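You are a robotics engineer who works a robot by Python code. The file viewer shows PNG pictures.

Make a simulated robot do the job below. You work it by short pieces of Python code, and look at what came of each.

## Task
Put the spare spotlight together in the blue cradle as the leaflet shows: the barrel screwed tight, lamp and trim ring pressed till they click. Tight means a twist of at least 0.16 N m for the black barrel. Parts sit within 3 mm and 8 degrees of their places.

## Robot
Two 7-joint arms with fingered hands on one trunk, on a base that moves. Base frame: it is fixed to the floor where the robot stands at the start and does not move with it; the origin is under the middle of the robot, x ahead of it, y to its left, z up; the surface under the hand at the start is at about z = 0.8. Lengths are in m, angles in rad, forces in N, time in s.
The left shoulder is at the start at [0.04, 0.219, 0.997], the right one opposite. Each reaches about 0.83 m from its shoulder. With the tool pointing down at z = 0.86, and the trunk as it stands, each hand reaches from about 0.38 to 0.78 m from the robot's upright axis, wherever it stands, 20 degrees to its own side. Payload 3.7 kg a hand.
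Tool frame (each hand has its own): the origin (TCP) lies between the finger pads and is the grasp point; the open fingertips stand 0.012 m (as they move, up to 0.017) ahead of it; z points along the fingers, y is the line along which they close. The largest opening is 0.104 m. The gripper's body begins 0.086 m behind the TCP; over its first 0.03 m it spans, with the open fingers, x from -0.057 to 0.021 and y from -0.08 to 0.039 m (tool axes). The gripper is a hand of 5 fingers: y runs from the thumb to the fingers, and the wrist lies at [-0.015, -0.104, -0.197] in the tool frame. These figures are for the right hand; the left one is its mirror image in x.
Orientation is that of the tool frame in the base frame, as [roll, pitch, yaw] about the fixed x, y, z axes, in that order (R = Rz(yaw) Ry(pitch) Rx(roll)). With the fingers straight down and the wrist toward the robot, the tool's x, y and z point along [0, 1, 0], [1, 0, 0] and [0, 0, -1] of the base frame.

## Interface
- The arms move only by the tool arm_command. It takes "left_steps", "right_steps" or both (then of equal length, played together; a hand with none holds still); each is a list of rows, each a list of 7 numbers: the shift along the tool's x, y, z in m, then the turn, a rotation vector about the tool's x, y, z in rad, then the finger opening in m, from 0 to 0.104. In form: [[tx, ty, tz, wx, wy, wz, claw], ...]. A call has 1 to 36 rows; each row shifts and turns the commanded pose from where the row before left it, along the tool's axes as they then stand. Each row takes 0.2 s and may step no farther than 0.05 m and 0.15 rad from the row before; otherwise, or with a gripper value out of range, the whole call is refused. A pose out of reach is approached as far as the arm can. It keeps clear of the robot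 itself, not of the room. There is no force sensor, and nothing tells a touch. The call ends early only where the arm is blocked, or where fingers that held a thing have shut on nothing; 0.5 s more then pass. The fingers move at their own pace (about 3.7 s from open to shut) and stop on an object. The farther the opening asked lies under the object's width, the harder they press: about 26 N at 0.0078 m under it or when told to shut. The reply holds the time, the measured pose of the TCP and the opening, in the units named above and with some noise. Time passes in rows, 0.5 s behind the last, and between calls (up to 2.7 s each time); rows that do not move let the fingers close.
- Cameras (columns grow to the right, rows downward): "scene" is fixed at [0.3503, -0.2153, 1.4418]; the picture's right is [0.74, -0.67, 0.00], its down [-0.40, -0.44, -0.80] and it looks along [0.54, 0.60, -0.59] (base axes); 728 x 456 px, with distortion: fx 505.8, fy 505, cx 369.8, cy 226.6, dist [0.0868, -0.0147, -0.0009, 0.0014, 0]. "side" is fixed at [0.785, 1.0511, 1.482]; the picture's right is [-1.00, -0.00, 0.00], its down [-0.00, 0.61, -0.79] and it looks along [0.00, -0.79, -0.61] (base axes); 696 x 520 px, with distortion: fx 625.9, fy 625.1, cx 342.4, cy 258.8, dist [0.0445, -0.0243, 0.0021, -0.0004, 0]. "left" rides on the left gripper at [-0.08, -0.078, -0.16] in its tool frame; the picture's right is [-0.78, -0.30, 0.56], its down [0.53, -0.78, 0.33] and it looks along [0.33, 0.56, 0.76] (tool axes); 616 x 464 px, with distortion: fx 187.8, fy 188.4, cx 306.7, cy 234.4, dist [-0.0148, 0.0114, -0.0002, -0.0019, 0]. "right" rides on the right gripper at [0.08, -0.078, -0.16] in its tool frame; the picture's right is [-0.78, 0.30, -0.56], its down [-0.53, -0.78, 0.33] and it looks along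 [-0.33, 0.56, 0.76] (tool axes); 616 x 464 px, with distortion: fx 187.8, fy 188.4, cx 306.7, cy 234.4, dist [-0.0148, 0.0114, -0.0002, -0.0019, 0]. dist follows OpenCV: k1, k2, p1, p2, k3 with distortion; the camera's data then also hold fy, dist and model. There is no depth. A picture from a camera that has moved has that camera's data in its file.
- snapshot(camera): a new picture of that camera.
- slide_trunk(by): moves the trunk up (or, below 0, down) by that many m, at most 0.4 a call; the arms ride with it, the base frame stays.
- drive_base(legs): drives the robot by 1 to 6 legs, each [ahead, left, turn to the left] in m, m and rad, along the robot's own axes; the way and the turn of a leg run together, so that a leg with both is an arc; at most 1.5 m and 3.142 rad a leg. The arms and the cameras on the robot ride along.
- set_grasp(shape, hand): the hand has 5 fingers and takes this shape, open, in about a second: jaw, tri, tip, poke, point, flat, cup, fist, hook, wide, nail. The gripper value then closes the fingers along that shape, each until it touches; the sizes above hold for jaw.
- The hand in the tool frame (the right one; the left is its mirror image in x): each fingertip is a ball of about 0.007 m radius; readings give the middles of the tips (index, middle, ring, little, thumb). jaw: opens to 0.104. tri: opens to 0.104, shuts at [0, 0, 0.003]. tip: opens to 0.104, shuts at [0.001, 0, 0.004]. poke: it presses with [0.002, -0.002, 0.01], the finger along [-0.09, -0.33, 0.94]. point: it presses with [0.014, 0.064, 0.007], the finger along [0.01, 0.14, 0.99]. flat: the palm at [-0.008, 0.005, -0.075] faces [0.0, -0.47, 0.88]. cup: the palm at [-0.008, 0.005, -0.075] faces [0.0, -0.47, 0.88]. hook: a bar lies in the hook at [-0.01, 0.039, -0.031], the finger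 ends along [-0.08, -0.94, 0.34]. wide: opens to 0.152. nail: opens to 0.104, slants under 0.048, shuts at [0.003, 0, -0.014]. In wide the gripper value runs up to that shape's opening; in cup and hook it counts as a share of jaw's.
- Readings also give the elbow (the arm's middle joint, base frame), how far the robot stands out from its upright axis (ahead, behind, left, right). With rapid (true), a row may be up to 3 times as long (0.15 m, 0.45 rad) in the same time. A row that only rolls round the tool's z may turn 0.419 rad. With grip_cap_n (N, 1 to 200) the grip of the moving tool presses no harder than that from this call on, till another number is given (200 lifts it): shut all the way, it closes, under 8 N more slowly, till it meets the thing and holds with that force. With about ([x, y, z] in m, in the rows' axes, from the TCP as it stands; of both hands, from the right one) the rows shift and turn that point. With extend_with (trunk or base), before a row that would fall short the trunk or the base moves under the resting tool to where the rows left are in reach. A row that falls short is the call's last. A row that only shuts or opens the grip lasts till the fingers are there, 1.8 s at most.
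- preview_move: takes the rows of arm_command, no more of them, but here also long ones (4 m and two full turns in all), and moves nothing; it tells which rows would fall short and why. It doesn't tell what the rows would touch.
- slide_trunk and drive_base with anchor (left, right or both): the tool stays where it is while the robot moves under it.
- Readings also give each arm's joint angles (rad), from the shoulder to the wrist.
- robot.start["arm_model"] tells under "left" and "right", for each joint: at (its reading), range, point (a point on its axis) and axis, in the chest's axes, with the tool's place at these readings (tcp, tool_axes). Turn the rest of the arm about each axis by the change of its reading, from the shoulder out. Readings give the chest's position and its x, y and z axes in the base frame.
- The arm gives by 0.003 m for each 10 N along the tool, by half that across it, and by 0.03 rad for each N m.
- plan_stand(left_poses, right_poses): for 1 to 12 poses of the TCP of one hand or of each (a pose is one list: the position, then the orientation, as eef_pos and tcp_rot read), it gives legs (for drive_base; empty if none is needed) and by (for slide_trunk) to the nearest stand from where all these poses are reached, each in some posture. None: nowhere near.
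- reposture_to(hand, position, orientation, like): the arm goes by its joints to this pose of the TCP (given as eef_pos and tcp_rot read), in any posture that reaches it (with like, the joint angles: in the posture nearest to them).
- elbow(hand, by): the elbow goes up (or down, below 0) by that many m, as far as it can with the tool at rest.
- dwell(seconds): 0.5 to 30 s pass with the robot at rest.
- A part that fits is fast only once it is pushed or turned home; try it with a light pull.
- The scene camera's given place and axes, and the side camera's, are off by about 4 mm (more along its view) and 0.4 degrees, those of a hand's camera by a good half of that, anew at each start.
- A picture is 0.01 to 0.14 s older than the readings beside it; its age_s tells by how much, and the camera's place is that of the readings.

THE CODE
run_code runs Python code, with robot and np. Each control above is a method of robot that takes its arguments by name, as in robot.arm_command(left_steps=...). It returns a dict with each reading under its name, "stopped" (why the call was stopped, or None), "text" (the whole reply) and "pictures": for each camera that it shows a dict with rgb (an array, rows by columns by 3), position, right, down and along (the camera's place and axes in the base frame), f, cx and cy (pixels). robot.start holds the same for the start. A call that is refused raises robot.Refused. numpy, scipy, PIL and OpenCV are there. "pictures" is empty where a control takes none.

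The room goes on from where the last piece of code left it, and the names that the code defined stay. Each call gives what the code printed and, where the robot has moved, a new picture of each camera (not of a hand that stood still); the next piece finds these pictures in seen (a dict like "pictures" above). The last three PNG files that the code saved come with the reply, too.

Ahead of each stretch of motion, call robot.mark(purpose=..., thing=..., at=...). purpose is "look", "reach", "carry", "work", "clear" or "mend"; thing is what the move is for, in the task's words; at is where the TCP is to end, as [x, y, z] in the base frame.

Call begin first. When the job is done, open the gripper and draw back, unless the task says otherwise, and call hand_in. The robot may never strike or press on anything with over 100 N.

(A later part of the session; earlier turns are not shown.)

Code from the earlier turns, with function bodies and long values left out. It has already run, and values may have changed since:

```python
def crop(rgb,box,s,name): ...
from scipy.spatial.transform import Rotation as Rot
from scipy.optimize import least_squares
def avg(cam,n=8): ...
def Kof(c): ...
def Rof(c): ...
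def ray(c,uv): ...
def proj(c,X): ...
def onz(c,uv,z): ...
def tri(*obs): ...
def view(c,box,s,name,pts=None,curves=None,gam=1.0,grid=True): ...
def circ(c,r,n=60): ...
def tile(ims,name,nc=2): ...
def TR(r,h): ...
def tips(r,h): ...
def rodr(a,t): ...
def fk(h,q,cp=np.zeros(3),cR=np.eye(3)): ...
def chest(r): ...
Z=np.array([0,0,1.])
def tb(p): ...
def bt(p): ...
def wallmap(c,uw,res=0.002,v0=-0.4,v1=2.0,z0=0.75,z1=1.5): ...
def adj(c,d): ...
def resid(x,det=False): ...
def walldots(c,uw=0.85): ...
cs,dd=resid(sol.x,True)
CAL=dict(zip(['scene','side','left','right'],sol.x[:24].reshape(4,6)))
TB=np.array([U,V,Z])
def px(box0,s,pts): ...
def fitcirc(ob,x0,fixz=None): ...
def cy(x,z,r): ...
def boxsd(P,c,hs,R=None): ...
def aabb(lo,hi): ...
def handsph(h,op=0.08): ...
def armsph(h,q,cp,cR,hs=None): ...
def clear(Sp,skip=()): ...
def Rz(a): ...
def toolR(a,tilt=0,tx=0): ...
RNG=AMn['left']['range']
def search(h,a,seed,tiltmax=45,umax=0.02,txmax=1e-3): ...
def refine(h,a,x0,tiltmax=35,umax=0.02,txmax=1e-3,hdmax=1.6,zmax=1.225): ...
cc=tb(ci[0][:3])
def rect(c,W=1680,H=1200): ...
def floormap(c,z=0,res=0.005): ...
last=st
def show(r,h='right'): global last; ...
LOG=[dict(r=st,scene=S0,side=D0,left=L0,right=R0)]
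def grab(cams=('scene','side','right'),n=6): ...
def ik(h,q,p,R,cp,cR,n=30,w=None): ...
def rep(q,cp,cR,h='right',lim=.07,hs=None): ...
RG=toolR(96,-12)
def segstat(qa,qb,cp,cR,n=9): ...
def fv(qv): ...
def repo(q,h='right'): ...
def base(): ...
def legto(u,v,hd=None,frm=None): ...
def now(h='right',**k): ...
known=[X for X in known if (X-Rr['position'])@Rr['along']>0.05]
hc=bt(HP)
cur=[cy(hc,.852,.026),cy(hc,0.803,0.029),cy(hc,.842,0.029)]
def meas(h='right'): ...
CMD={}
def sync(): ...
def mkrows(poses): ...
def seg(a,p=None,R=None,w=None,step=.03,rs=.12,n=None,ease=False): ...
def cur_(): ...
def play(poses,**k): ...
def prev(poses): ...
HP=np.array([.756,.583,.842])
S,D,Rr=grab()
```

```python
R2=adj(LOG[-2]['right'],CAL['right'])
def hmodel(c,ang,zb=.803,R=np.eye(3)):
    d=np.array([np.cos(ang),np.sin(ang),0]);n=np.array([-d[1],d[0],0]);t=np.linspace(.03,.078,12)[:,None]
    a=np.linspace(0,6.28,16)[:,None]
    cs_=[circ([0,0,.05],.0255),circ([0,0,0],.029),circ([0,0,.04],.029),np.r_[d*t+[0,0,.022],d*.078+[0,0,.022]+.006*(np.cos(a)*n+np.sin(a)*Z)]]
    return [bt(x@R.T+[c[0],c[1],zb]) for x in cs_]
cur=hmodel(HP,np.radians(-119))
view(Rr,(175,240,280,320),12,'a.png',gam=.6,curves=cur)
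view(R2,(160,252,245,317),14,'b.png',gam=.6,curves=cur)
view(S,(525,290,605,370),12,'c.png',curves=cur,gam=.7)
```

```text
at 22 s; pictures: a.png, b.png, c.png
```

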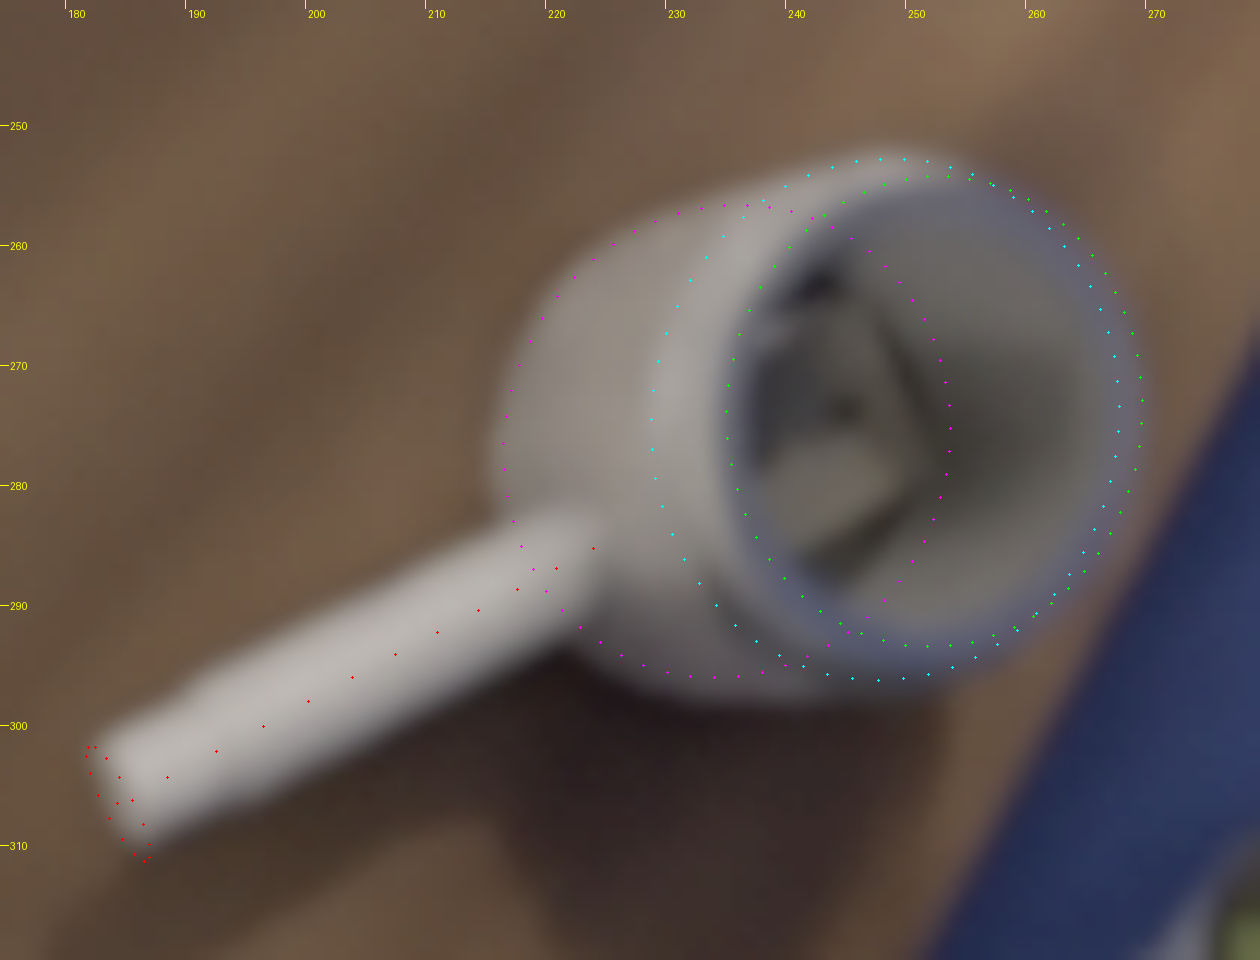

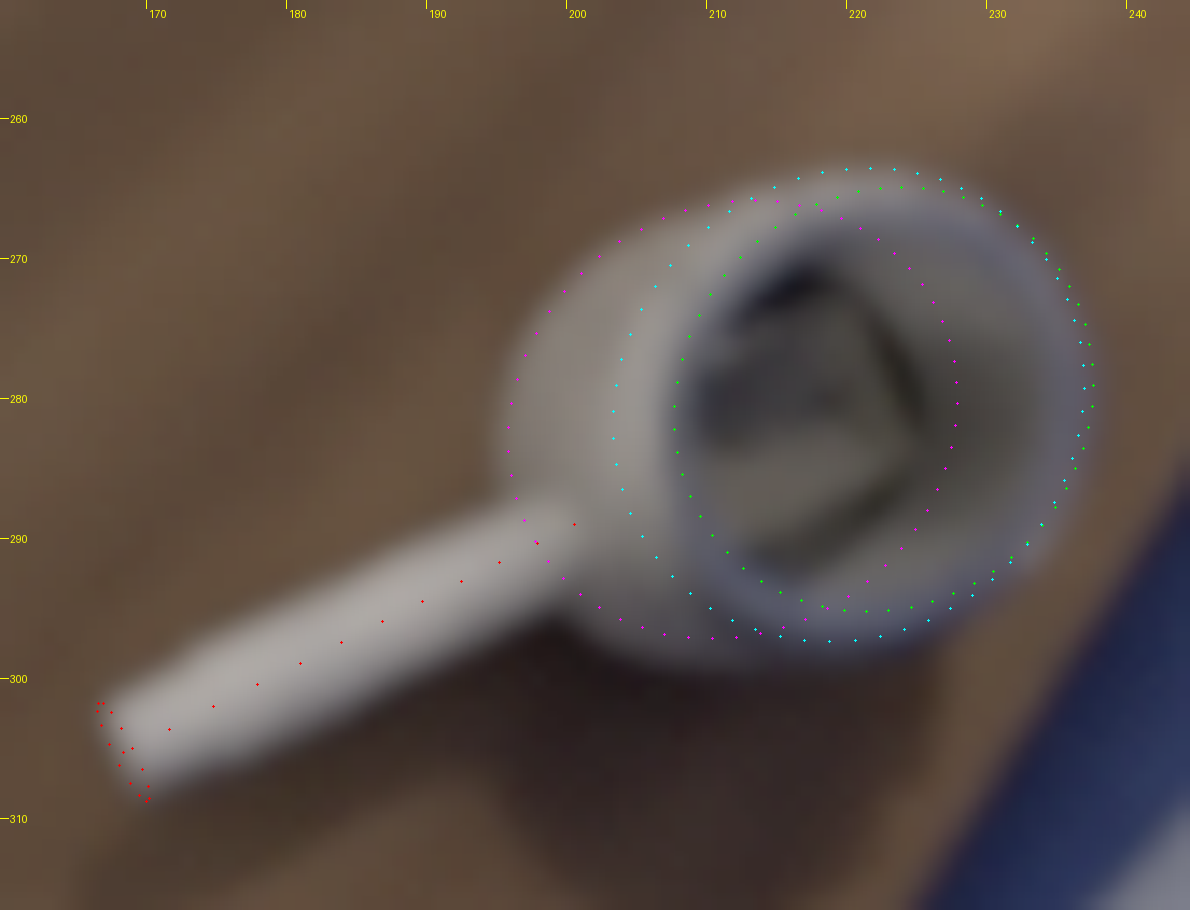

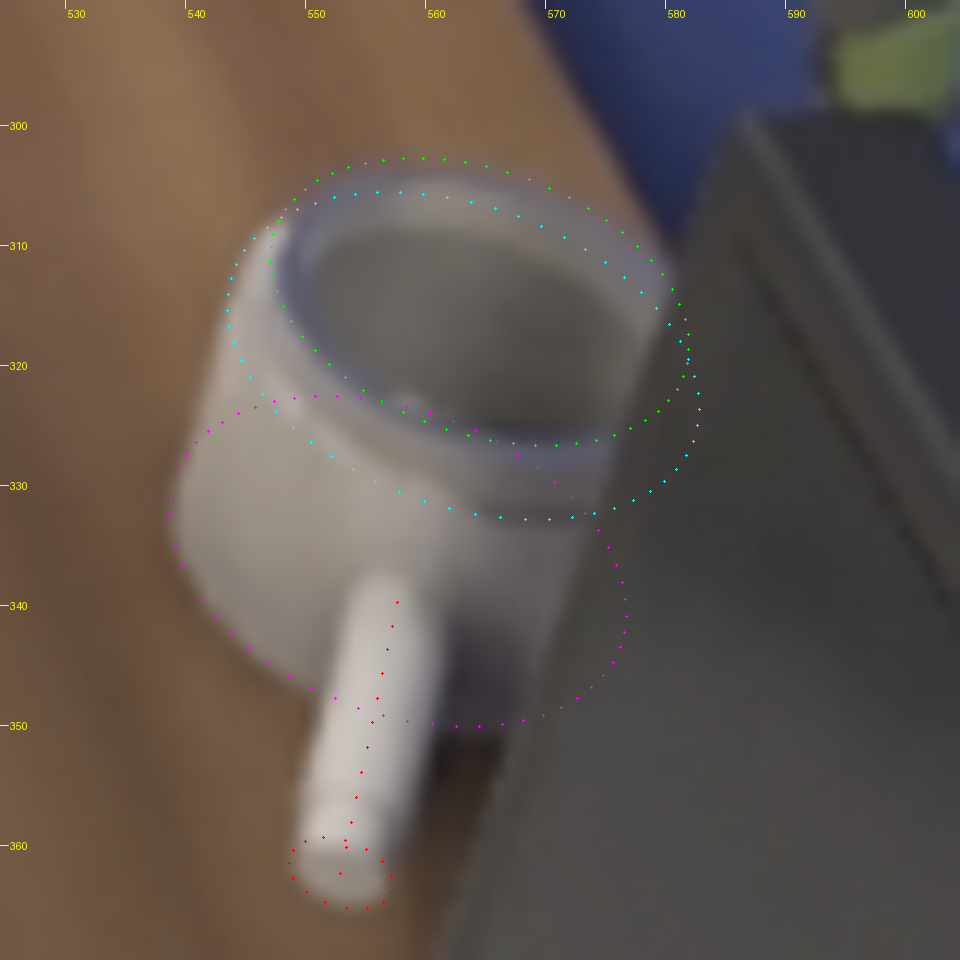

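```python
sync()
ps=seg(cur_(),[.757,.582,.885],RG,.078,step=.02)
ps+=seg(ps[-1],[.7538,.582,.86],n=2); ps+=seg(ps[-1],[.7536,.582,.8385],n=2)
prev(ps); r=play(ps)
S,D,Rr=grab()
HC=np.array([.7563,.582]);cur=hmodel(HC,np.radians(-120))
view(Rr,(190,190,380,350),6,'a.png',gam=.6,curves=cur,pts=proj(Rr,tips(last,'right')))
print(tb(tips(last,'right'))-[*HC,.803])
```

```text
every row is in reach
stopped None t 23.7 | tcp [0.7556 0.5816 0.8381] a 96.2 z [ 0.2043  0.022  -0.9787] w 0.0789
 q [0.077, 1.637, -1.923, 0.876, 1.025, 1.222, 0.415] elbow [0.5532 0.6003 1.2267] base [0.0345 0.739 ] 71.7 chest [0.0351 0.7364 1.2236]
 meas-cmd mm [ 2.  -0.4 -0.4] deg [-0.04  0.14  0.25] ({'wall': ('palm', 0.027), 'leaf': ('fore', 0.036), 'mon': ('wrist', 0.031), 'table': ('fing', 0.023)}, array([0.554, 0.596, 1.225]))
["right joints allow a turn about the tool's z of: [1.745, -4.014]"]
[[-0.0103  0.0452  0.0283]
 [ 0.0062  0.0458  0.0333]
 [ 0.0199  0.0486  0.0407]
 [ 0.0335  0.0516  0.0583]
 [ 0.005  -0.0469  0.0318]]
at 24 s; pictures: scene, right, side, a.png
```

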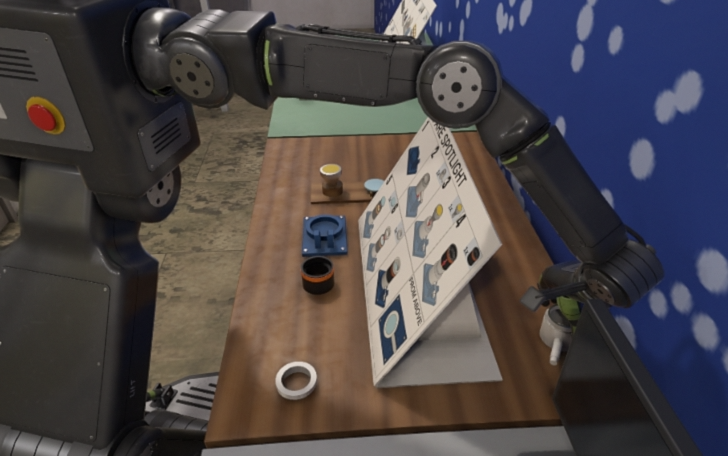

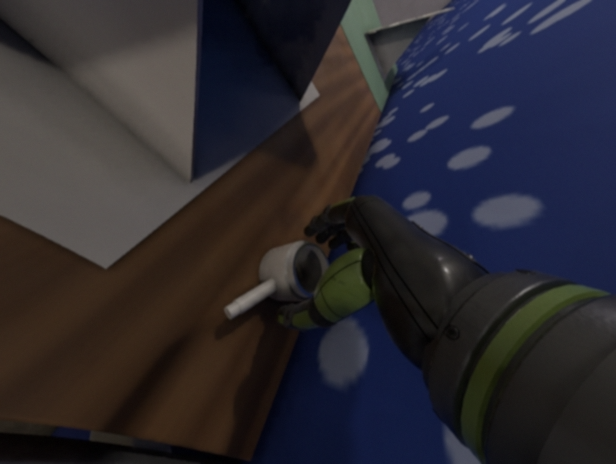

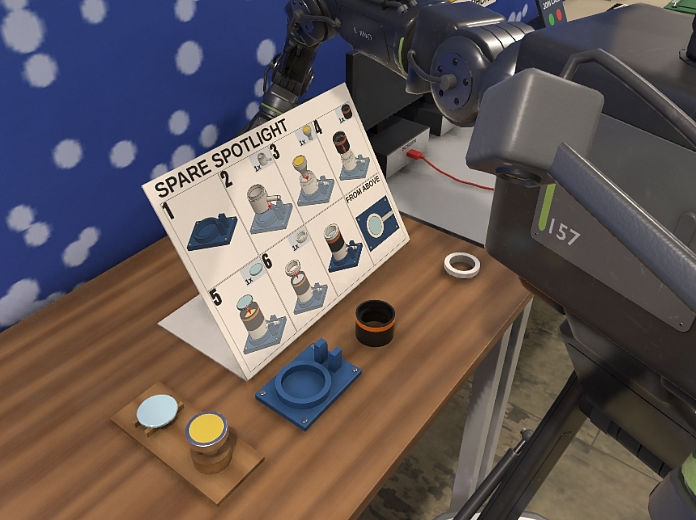

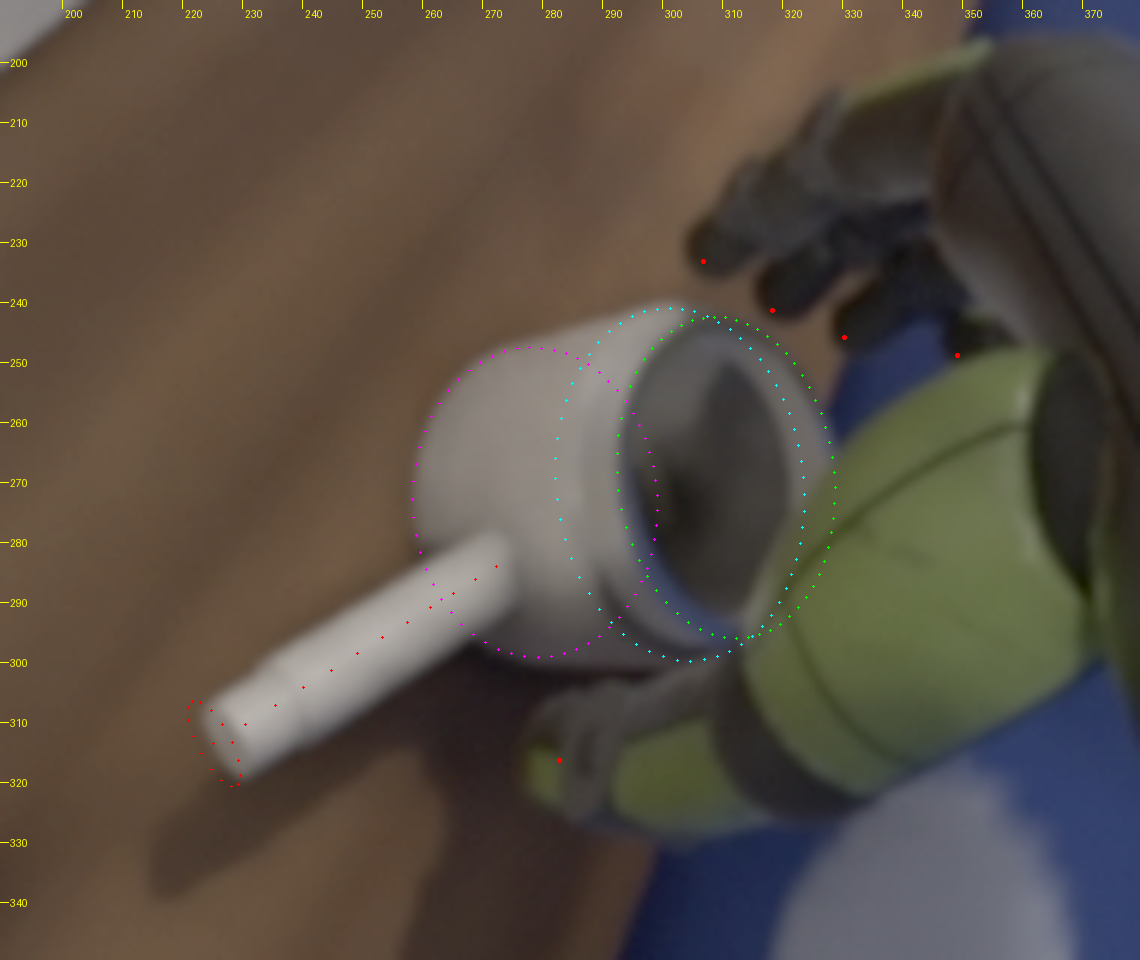

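```python
r=play(seg(cur_(),w=.049,n=1))
S,D,Rr=grab()
view(Rr,(190,190,380,350),6,'a.png',gam=.6,curves=cur,pts=proj(Rr,tips(last,'right')))
print(tb(tips(last,'right'))-[*HC,.803]); print(last['right_fingertips'])
```

```text
stopped None t 25.0 | tcp [0.7553 0.5815 0.8379] a 96.2 z [ 0.2043  0.022  -0.9787] w 0.049
 q [0.077, 1.637, -1.923, 0.878, 1.025, 1.222, 0.414] elbow [0.5532 0.6003 1.2267] base [0.0345 0.739 ] 71.7 chest [0.0351 0.7364 1.2236]
 meas-cmd mm [ 1.7 -0.5 -0.6] deg [-0.04  0.14  0.25] ({'wall': ('palm', 0.027), 'leaf': ('fore', 0.036), 'mon': ('wrist', 0.031), 'table': ('fing', 0.023)}, array([0.554, 0.596, 1.225]))
["right joints allow a turn about the tool's z of: [1.745, -4.014]"]
[[-0.0094  0.033   0.0291]
 [ 0.0078  0.0345  0.0335]
 [ 0.0223  0.0309  0.0412]
 [ 0.0346  0.0336  0.0565]
 [ 0.0028 -0.0329  0.0323]]
[[0.0058, 0.0342, 0.0047], [-0.012, 0.0338, 0.0039], [-0.0273, 0.0287, -0.0007], [-0.0427, 0.03, -0.0131], [0.0003, -0.0326, 0.0026]]
at 25 s; pictures: scene, right, side, a.png
```

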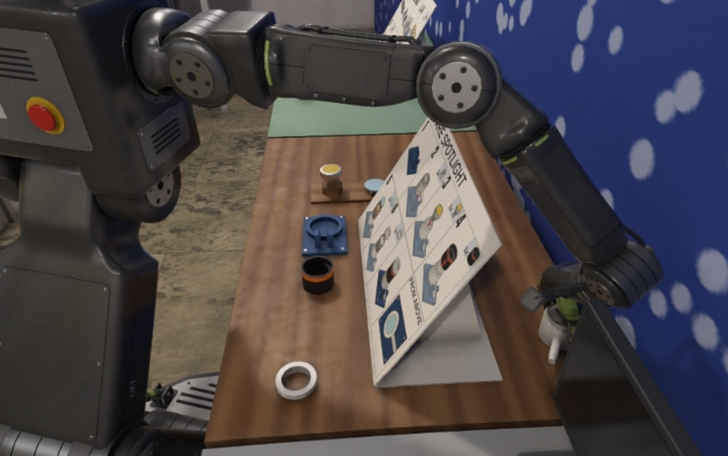

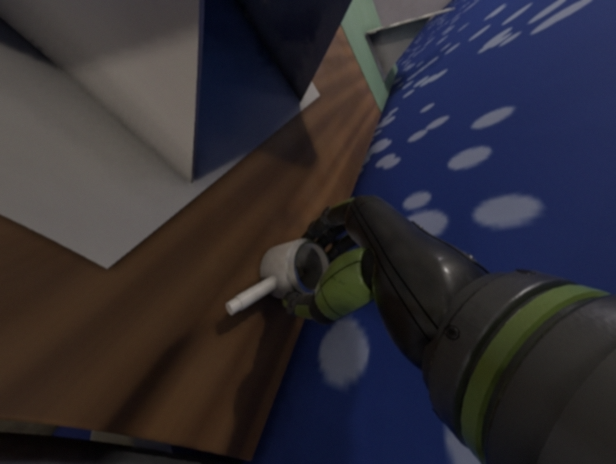

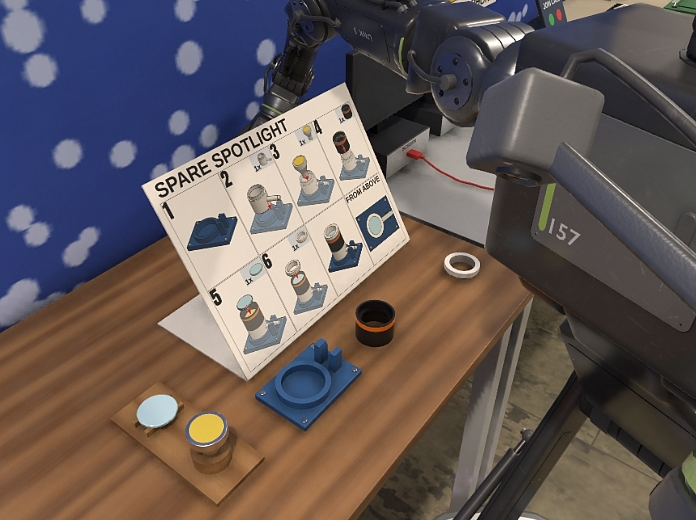

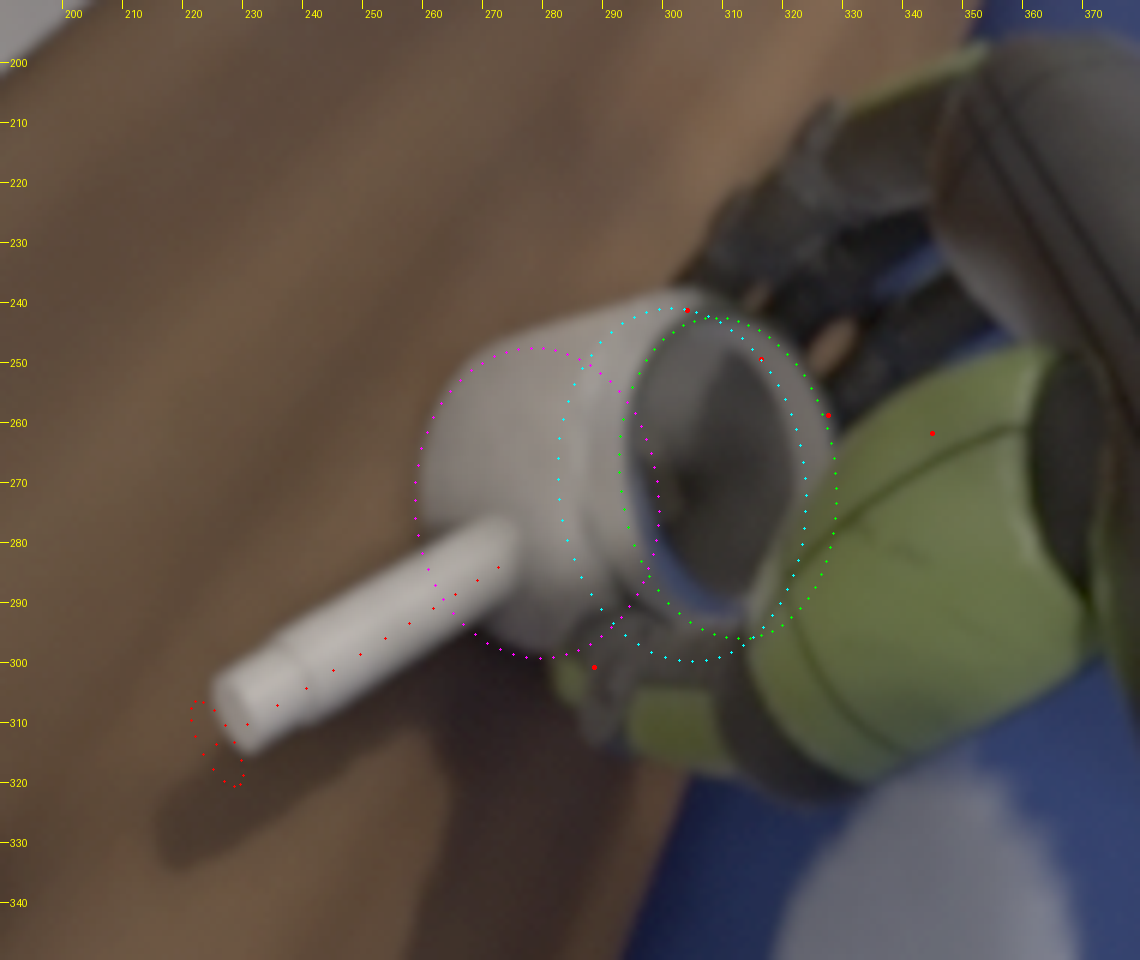

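```python
robot.mark(purpose='carry',thing='housing',at=bt([cc[0],cc[1],.848]).tolist())
Rb=Rr
ps=seg(cur_(),w=.044,n=1); p0=CMD['p']
ps+=seg(ps[-1],p0+[0,0,.006],n=1); ps+=seg(ps[-1],p0+[.005,0,.05],n=3)
r=play(ps); print(last['right_fingertips'])
S,D,Rr=grab()
tile([view(Rb,(210,210,360,340),6,None,gam=.6),view(Rr,(210,210,360,340),6,None,gam=.6)],'a.png')
```

```text
stopped None t 26.5 | tcp [0.7595 0.5811 0.8881] a 96.2 z [ 0.2043  0.022  -0.9787] w 0.0487
 q [0.075, 1.773, -1.876, 0.967, 0.948, 1.234, 0.454] elbow [0.5487 0.5991 1.2681] base [0.0345 0.739 ] 71.7 chest [0.0351 0.7364 1.2236]
 meas-cmd mm [ 0.9 -0.9 -0.4] deg [-0.04  0.14  0.25] ({'wall': ('palm', 0.023), 'leaf': ('cam', 0.032), 'mon': ('wrist', 0.034)}, array([0.551, 0.595, 1.268]))
["right joints allow a turn about the tool's z of: [1.745, -4.014]"]
[[0.0061, 0.0331, 0.0038], [-0.0114, 0.033, 0.004], [-0.0272, 0.0269, -0.0006], [-0.0434, 0.0291, -0.0127], [0.0003, -0.0326, 0.0026]]
at 26 s; pictures: scene, right, side, a.png
```

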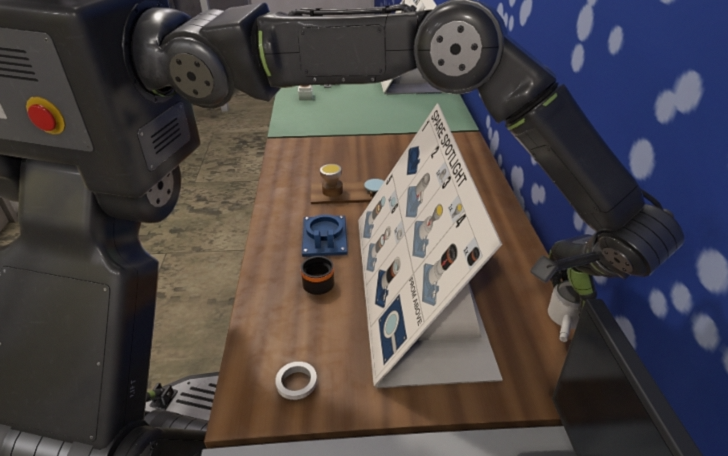

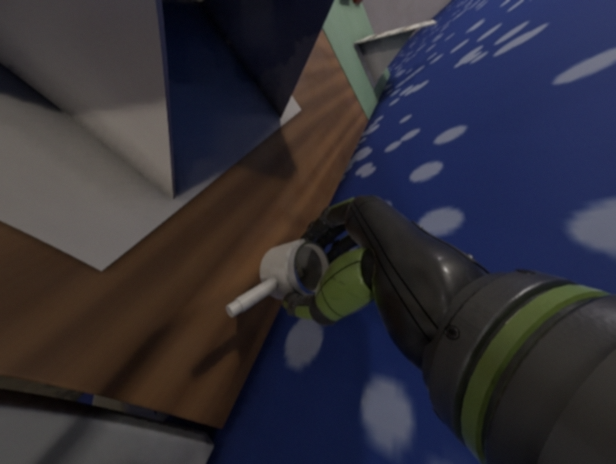

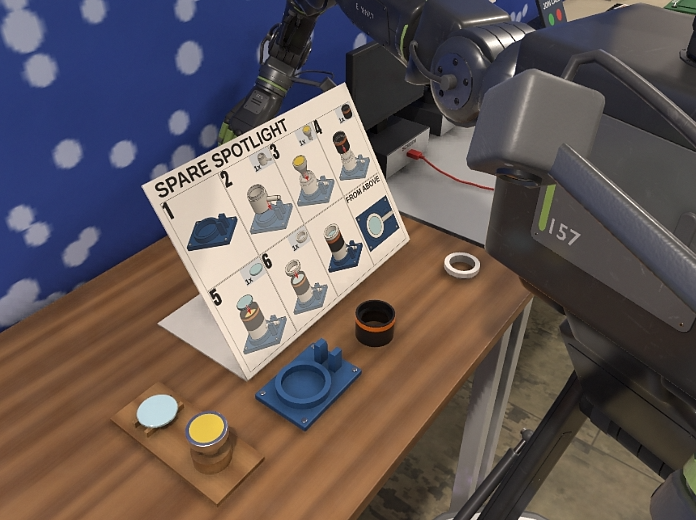

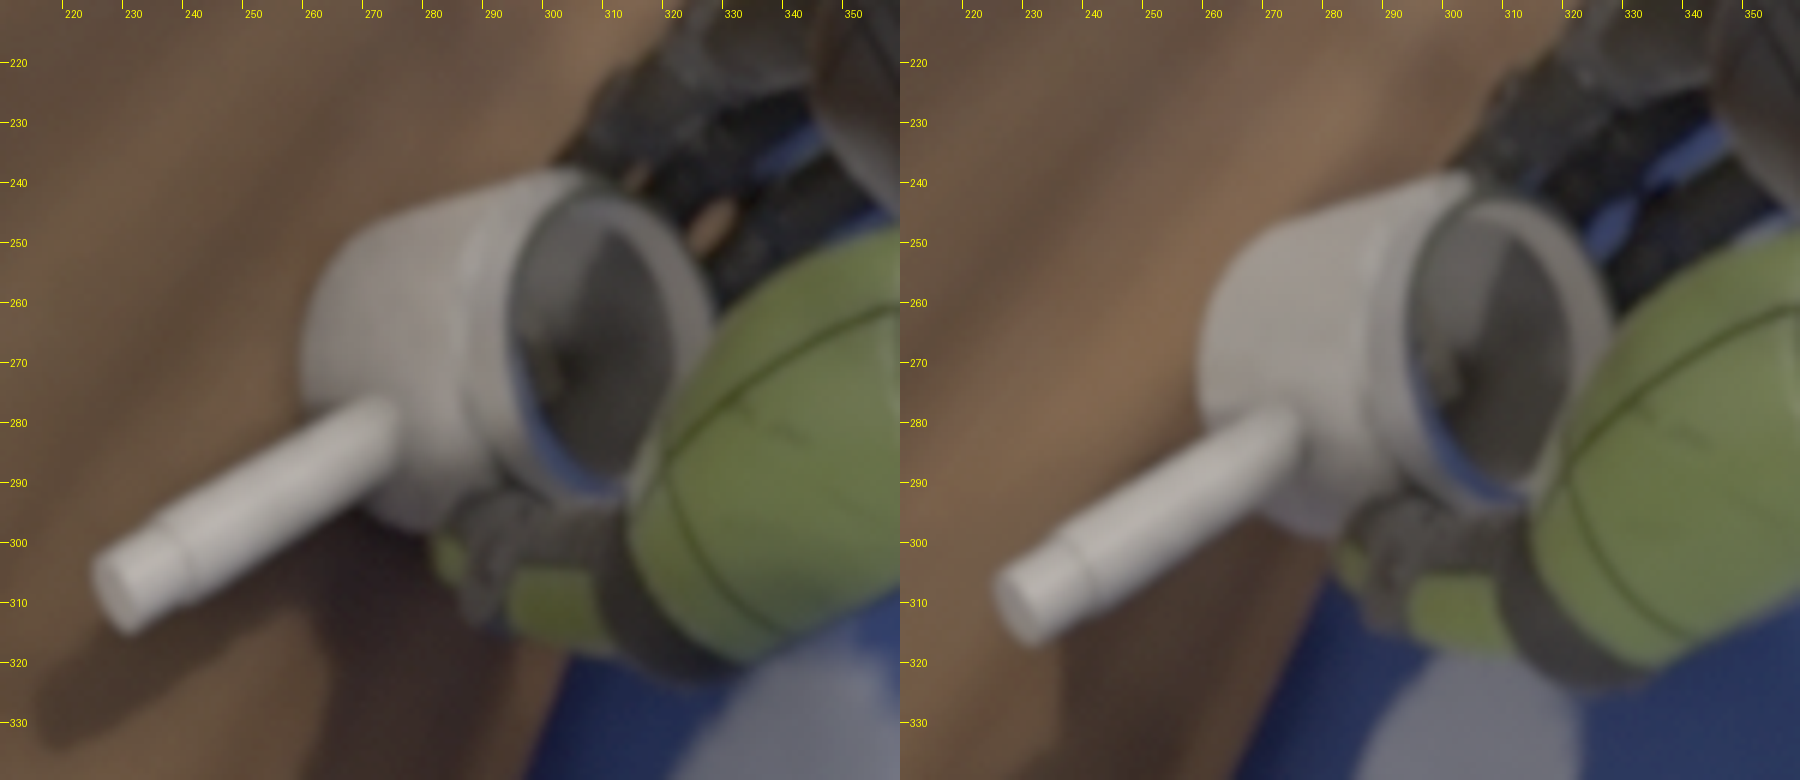

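```python
ps=seg(cur_(),[.759,.583,.97],step=.03); ps+=seg(ps[-1],[.735,.595,1.09],step=.035); ps+=seg(ps[-1],[.71,.61,1.15],step=.03)
prev(ps); r=play(ps)
qn=np.array([0.6,0.7,-0.6,1.6,0.8,-1.2,0.3])
def natik(p,R,cp,cR,q0=qn):
    def f(q):
        pp,RR=fk('right',q,cp,cR)[:2]; return np.r_[(pp-p)*100,Rot.from_matrix(RR@R.T).as_rotvec()*30,((q-RNG.mean(1))/np.ptp(RNG,axis=1)*2)**3*.3,(q-q0)*.02]
    s=least_squares(f,np.clip(q0,RNG[:,0]+1e-4,RNG[:,1]-1e-4),bounds=(RNG[:,0],RNG[:,1]),max_nfev=60); return s.x,np.linalg.norm(s.fun[:6])/100
def occl(cam,P,Sp):
    o=tb(cam['position']);d=P-o;t=np.clip((Sp[:,:3]-o)@d/(d@d),0.02,1); return float(((np.linalg.norm(Sp[:,:3]-o-t[:,None]*d,axis=1)-Sp[:,3])/t).min().round(2))
for B in [(-.14,.76,45),(-.13,.68,60),(-.2,.8,45),(-.18,.74,55)]:
    cp=np.array([B[0],B[1],1.223]);cR=Rz(np.radians(B[2]));print(B)
    SpL=armsph('left',last['left_joint angles'],cp,cR)[2]
    print(' left occl',occl(D,np.array([.376,.888,.88]),SpL),occl(D,np.array([.393,1.04,.86]),SpL),occl(D,np.array([.336,.518,.82]),SpL))
    q=qn
    for n,p,a in [('lamp',(.393,1.041,.865),45),('lens',(.494,1.04,.826),0),('barrel',(.365,.736,.835),120),('ring',(.336,.518,.817),45)]+[('c',(.376,.888,.885),a) for a in(150,100,50,0,-50)]:
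        q,e=natik(np.array(p),toolR(a),cp,cR,q if n=='c' and a<150 else qn); Sp=armsph('right',q,cp,cR)[2]
        print(' ',n,a,q.round(2),round(e,4),rep(q,cp,cR,lim=.04),occl(S,np.array(p),Sp[:35]),occl(D,np.array(p),Sp[:35]))
```

```text
every row is in reach
stopped None t 28.9 | tcp [0.7123 0.6112 1.1503] a 96.3 z [ 0.2064  0.0212 -0.9782] w 0.0487
 q [-0.07, 2.445, -1.773, 1.346, 0.831, 1.464, 0.642] elbow [0.4644 0.6473 1.4554] base [0.0345 0.739 ] 71.7 chest [0.0337 0.7384 1.2237]
 meas-cmd mm [2.3 1.2 0.3] deg [-0.09  0.02  0.29] ({}, array([0.465, 0.647, 1.455]))
["right joints allow a turn about the tool's z of: [1.571, -5.061]"]
(-0.14, 0.76, 45)
 left occl 0.07 0.05 0.05
  lamp 45 [ 0.94  0.64 -1.16  1.56  0.57 -1.14  0.93] 0.0 ({}, array([0.32 , 0.663, 1.073])) 0.01 0.03
  lens 0 [ 1.02  0.36 -1.14  0.94  0.39 -1.3   1.43] 0.0 ({'table': ('fing', 0.012)}, array([0.295, 0.752, 1.073])) 0.02 0.03
  barrel 120 [-0.11  1.19 -0.17  1.7   1.8  -1.13 -1.34] 0.0 ({'table': ('fing', 0.021)}, array([0.254, 0.429, 1.102])) 0.01 0.0
  ring 45 [-0.05  1.9  -1.46  1.98  1.72  0.59 -0.14] 0.0 ({'table': ('thumb', 0.003)}, array([0.263, 0.419, 1.307])) 0.01 0.02
  c 150 [ 1.01  0.91 -1.15  1.34  1.91 -1.42 -1.55] 0.0 ({}, array([0.34 , 0.591, 1.12 ])) -0.02 0.0
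  c 100 [ 0.64  1.1  -0.83  1.75  1.51 -0.95 -0.57] 0.0 ({}, array([0.311, 0.512, 1.105])) -0.02 0.01
  c 50 [ 0.67  1.13 -1.    2.04  0.66 -1.04  0.89] 0.0 ({}, array([0.312, 0.507, 1.113])) 0.01 0.02
  c 0 [ 1.16  0.93 -1.56  2.01  0.6  -1.62  1.94] 0.0 ({}, array([0.347, 0.596, 1.142])) -0.0 0.04
  c -50 [ 1.51  0.64 -1.96  1.68  1.22 -1.76  2.75] 0.0 ({}, array([0.352, 0.696, 1.201])) 0.01 0.01
(-0.13, 0.68, 60)
 left occl 0.64 0.59 0.56
  lamp 45 [ 0.91  0.78 -1.11  1.56  0.56 -1.17  1.07] 0.0 ({}, array([0.358, 0.665, 1.084])) -0.04 0.03
  lens 0 [ 0.99  0.52 -1.08  0.95  0.41 -1.35  1.52] 0.0 ({'table': ('fing', 0.012)}, array([0.323, 0.744, 1.076])) 0.02 0.03
  barrel 120 [ 0.64  1.64 -1.38  1.83  2.33 -0.56 -1.51] 0.0 ({'table': ('fing', 0.021)}, array([0.355, 0.447, 1.227])) 0.04 0.0
  ring 45 [ 0.04  1.87 -1.78  2.13 -1.19 -0.87  2.86] 0.0001 ({'table': ('fing', 0.003)}, array([0.342, 0.442, 1.299])) 0.01 0.02
  c 150 [ 0.79  1.09 -0.91  1.44  1.89 -1.34 -1.43] 0.0 ({}, array([0.377, 0.574, 1.118])) -0.07 0.0
  c 100 [ 0.38  1.26 -0.63  1.83  1.45 -0.81 -0.36] 0.0 ({}, array([0.365, 0.502, 1.13 ])) -0.08 0.01
  c 50 [ 0.53  1.26 -0.9   2.09  0.58 -1.08  1.12] 0.0 ({}, array([0.37 , 0.514, 1.133])) -0.08 0.02
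  c 0 [ 1.16  1.04 -1.57  2.01  0.67 -1.67  2.1 ] 0.0 ({}, array([0.389, 0.613, 1.153])) 0.01 0.04
  c -50 [ 1.51  0.78 -1.95  1.67  1.29 -1.77  2.85] 0.0 ({}, array([0.38 , 0.703, 1.202])) 0.01 0.01
(-0.2, 0.8, 45)
 left occl 0.42 0.39 0.19
  lamp 45 [ 0.85  0.72 -0.98  1.48  0.65 -1.06  0.7 ] 0.0 ({}, array([0.259, 0.672, 1.068])) 0.04 0.03
  lens 0 [ 1.02  0.42 -1.05  0.82  0.41 -1.17  1.28] 0.0 ({'table': ('fing', 0.012)}, array([0.244, 0.776, 1.077])) 0.02 0.03
  barrel 120 [ 0.01  1.19 -0.19  1.43  1.87 -1.28 -1.55] 0.0 ({'table': ('fing', 0.021)}, array([0.204, 0.48 , 1.102])) 0.03 0.0
  ring 45 [-0.02  1.87 -1.44  1.71  1.35  0.55  0.3 ] 0.0 ({'table': ('fing', 0.003)}, array([0.203, 0.456, 1.298])) 0.01 0.02
  c 150 [ 1.06  0.92 -1.17  1.1   1.95 -1.53 -1.76] 0.0 ({}, array([0.283, 0.631, 1.131])) 0.04 0.0
  c 100 [ 0.57  1.1  -0.66  1.55  1.64 -1.06 -0.83] 0.0 ({}, array([0.246, 0.544, 1.102])) 0.03 0.01
  c 50 [ 0.55  1.22 -0.83  1.9   0.83 -0.89  0.65] 0.0 ({}, array([0.243, 0.519, 1.127])) 0.04 0.02
  c 0 [ 1.01  1.07 -1.36  1.93  0.58 -1.48  1.73] 0.0 ({}, array([0.275, 0.585, 1.138])) 0.02 0.04
  c -50 [ 1.44  0.8  -1.85  1.62  1.09 -1.74  2.55] 0.0 ({}, array([0.298, 0.685, 1.189])) 0.01 0.01
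(-0.18, 0.74, 55)
 left occl 0.83 0.7 0.6
  lamp 45 [ 0.79  0.8  -0.93  1.54  0.59 -1.12  0.85] 0.0 ({}, array([0.298, 0.665, 1.069])) 0.04 0.03
  lens 0 [ 0.99  0.54 -1.06  0.91  0.43 -1.25  1.4 ] 0.0 ({'table': ('fing', 0.012)}, array([0.281, 0.758, 1.078])) 0.02 0.03
  barrel 120 [ 0.45  1.59 -1.13  1.61  2.43 -0.78 -1.71] 0.0 ({'table': ('fing', 0.021)}, array([0.289, 0.474, 1.217])) 0.04 0.0
  ring 45 [-0.14  1.89 -1.57  1.89  1.72  0.78  0.04] 0.0 ({'table': ('fing', 0.003)}, array([0.279, 0.478, 1.304])) 0.01 0.02
  c 150 [ 0.89  1.07 -1.    1.26  1.94 -1.44 -1.63] 0.0 ({}, array([0.321, 0.602, 1.127])) 0.01 0.0
  c 100 [ 0.3   1.21 -0.46  1.68  1.59 -0.94 -0.66] 0.0 ({}, array([0.292, 0.52 , 1.115])) 0.0 0.01
  c 50 [ 0.37  1.31 -0.7   2.    0.72 -0.93  0.89] 0.0 ({}, array([0.297, 0.512, 1.141])) 0.04 0.02
  c 0 [ 1.01  1.14 -1.39  1.99  0.6  -1.56  1.89] 0.0 ({}, array([0.325, 0.592, 1.147])) 0.02 0.04
  c -50 [ 1.45  0.88 -1.87  1.66  1.16 -1.77  2.68] 0.0 ({}, array([0.335, 0.689, 1.193])) 0.01 0.01
at 29 s; pictures: scene, right, side
```

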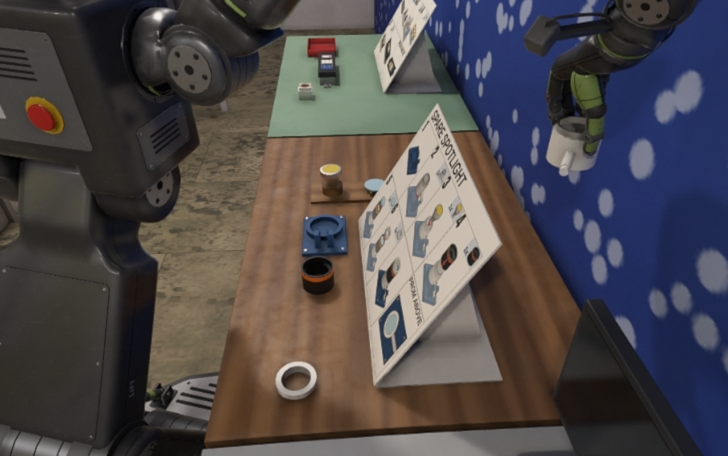

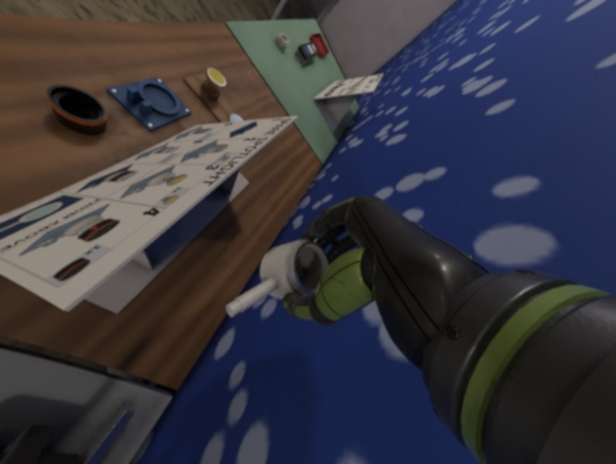

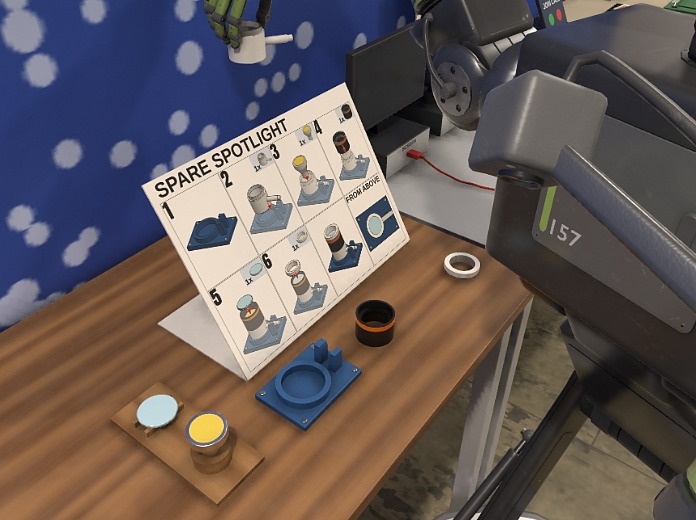

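```python
S,D,Rr=grab(); pH,RH=meas()
# housing in the tool frame, from the grasp
g=LOG[-4]['r']; pg,Rg_=TR(g,'right');pg=tb(pg);Rg_=TB@Rg_
print(pg)
hin_p=Rg_.T@(np.array([.7563,.5828,.803])-pg); hin_R=Rg_.T@Rz(np.radians(-120))
def hcur(p,R,hp=None,hR=None):
    hp=hin_p if hp is None else hp;hR=hin_R if hR is None else hR
    c=p+R@hp; return hmodel(c,0,c[2],R@hR)
cur=hcur(pH,RH)
tile([view(S,(535,105,620,185),8,None,curves=cur,gam=.7),view(D,(215,5,300,85),8,None,curves=cur),view(Rr,(215,225,350,335),5,None,curves=cur,gam=.6)],'a.png')
r=robot.drive_base(legs=[legto(-.19,.765,59)]);show(r);print(now())
def cpR():
    cp,cR=chest(last); return tb(cp),TB@cR
def sim(ps,lim=.05,every=1):
    q=last['right_joint angles']
    for i,(p,R,w) in enumerate(ps):
        q,e=ik('right',q,p,R,*cpR())
        if i%every==0 or i==len(ps)-1: print(p.round(3),q.round(2),round(e,4),rep(q,*cpR(),lim=lim,hs=handsph('right',max(w,.05))))
    return q
```

```text
[0.7556 0.5816 0.8381]
stopped None t 31.1 | tcp [0.4404 0.4924 1.1509] a 83.6 z [ 0.2061 -0.0237 -0.9782] w 0.0487
 q [-0.068, 2.449, -1.775, 1.351, 0.831, 1.464, 0.641] elbow [0.2109 0.5814 1.4541] base [-0.1934  0.7609] 58.7 chest [-0.1924  0.7644  1.2244]
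({}, array([0.207, 0.581, 1.457]))
at 31 s; pictures: scene, right, left, side, a.png
```

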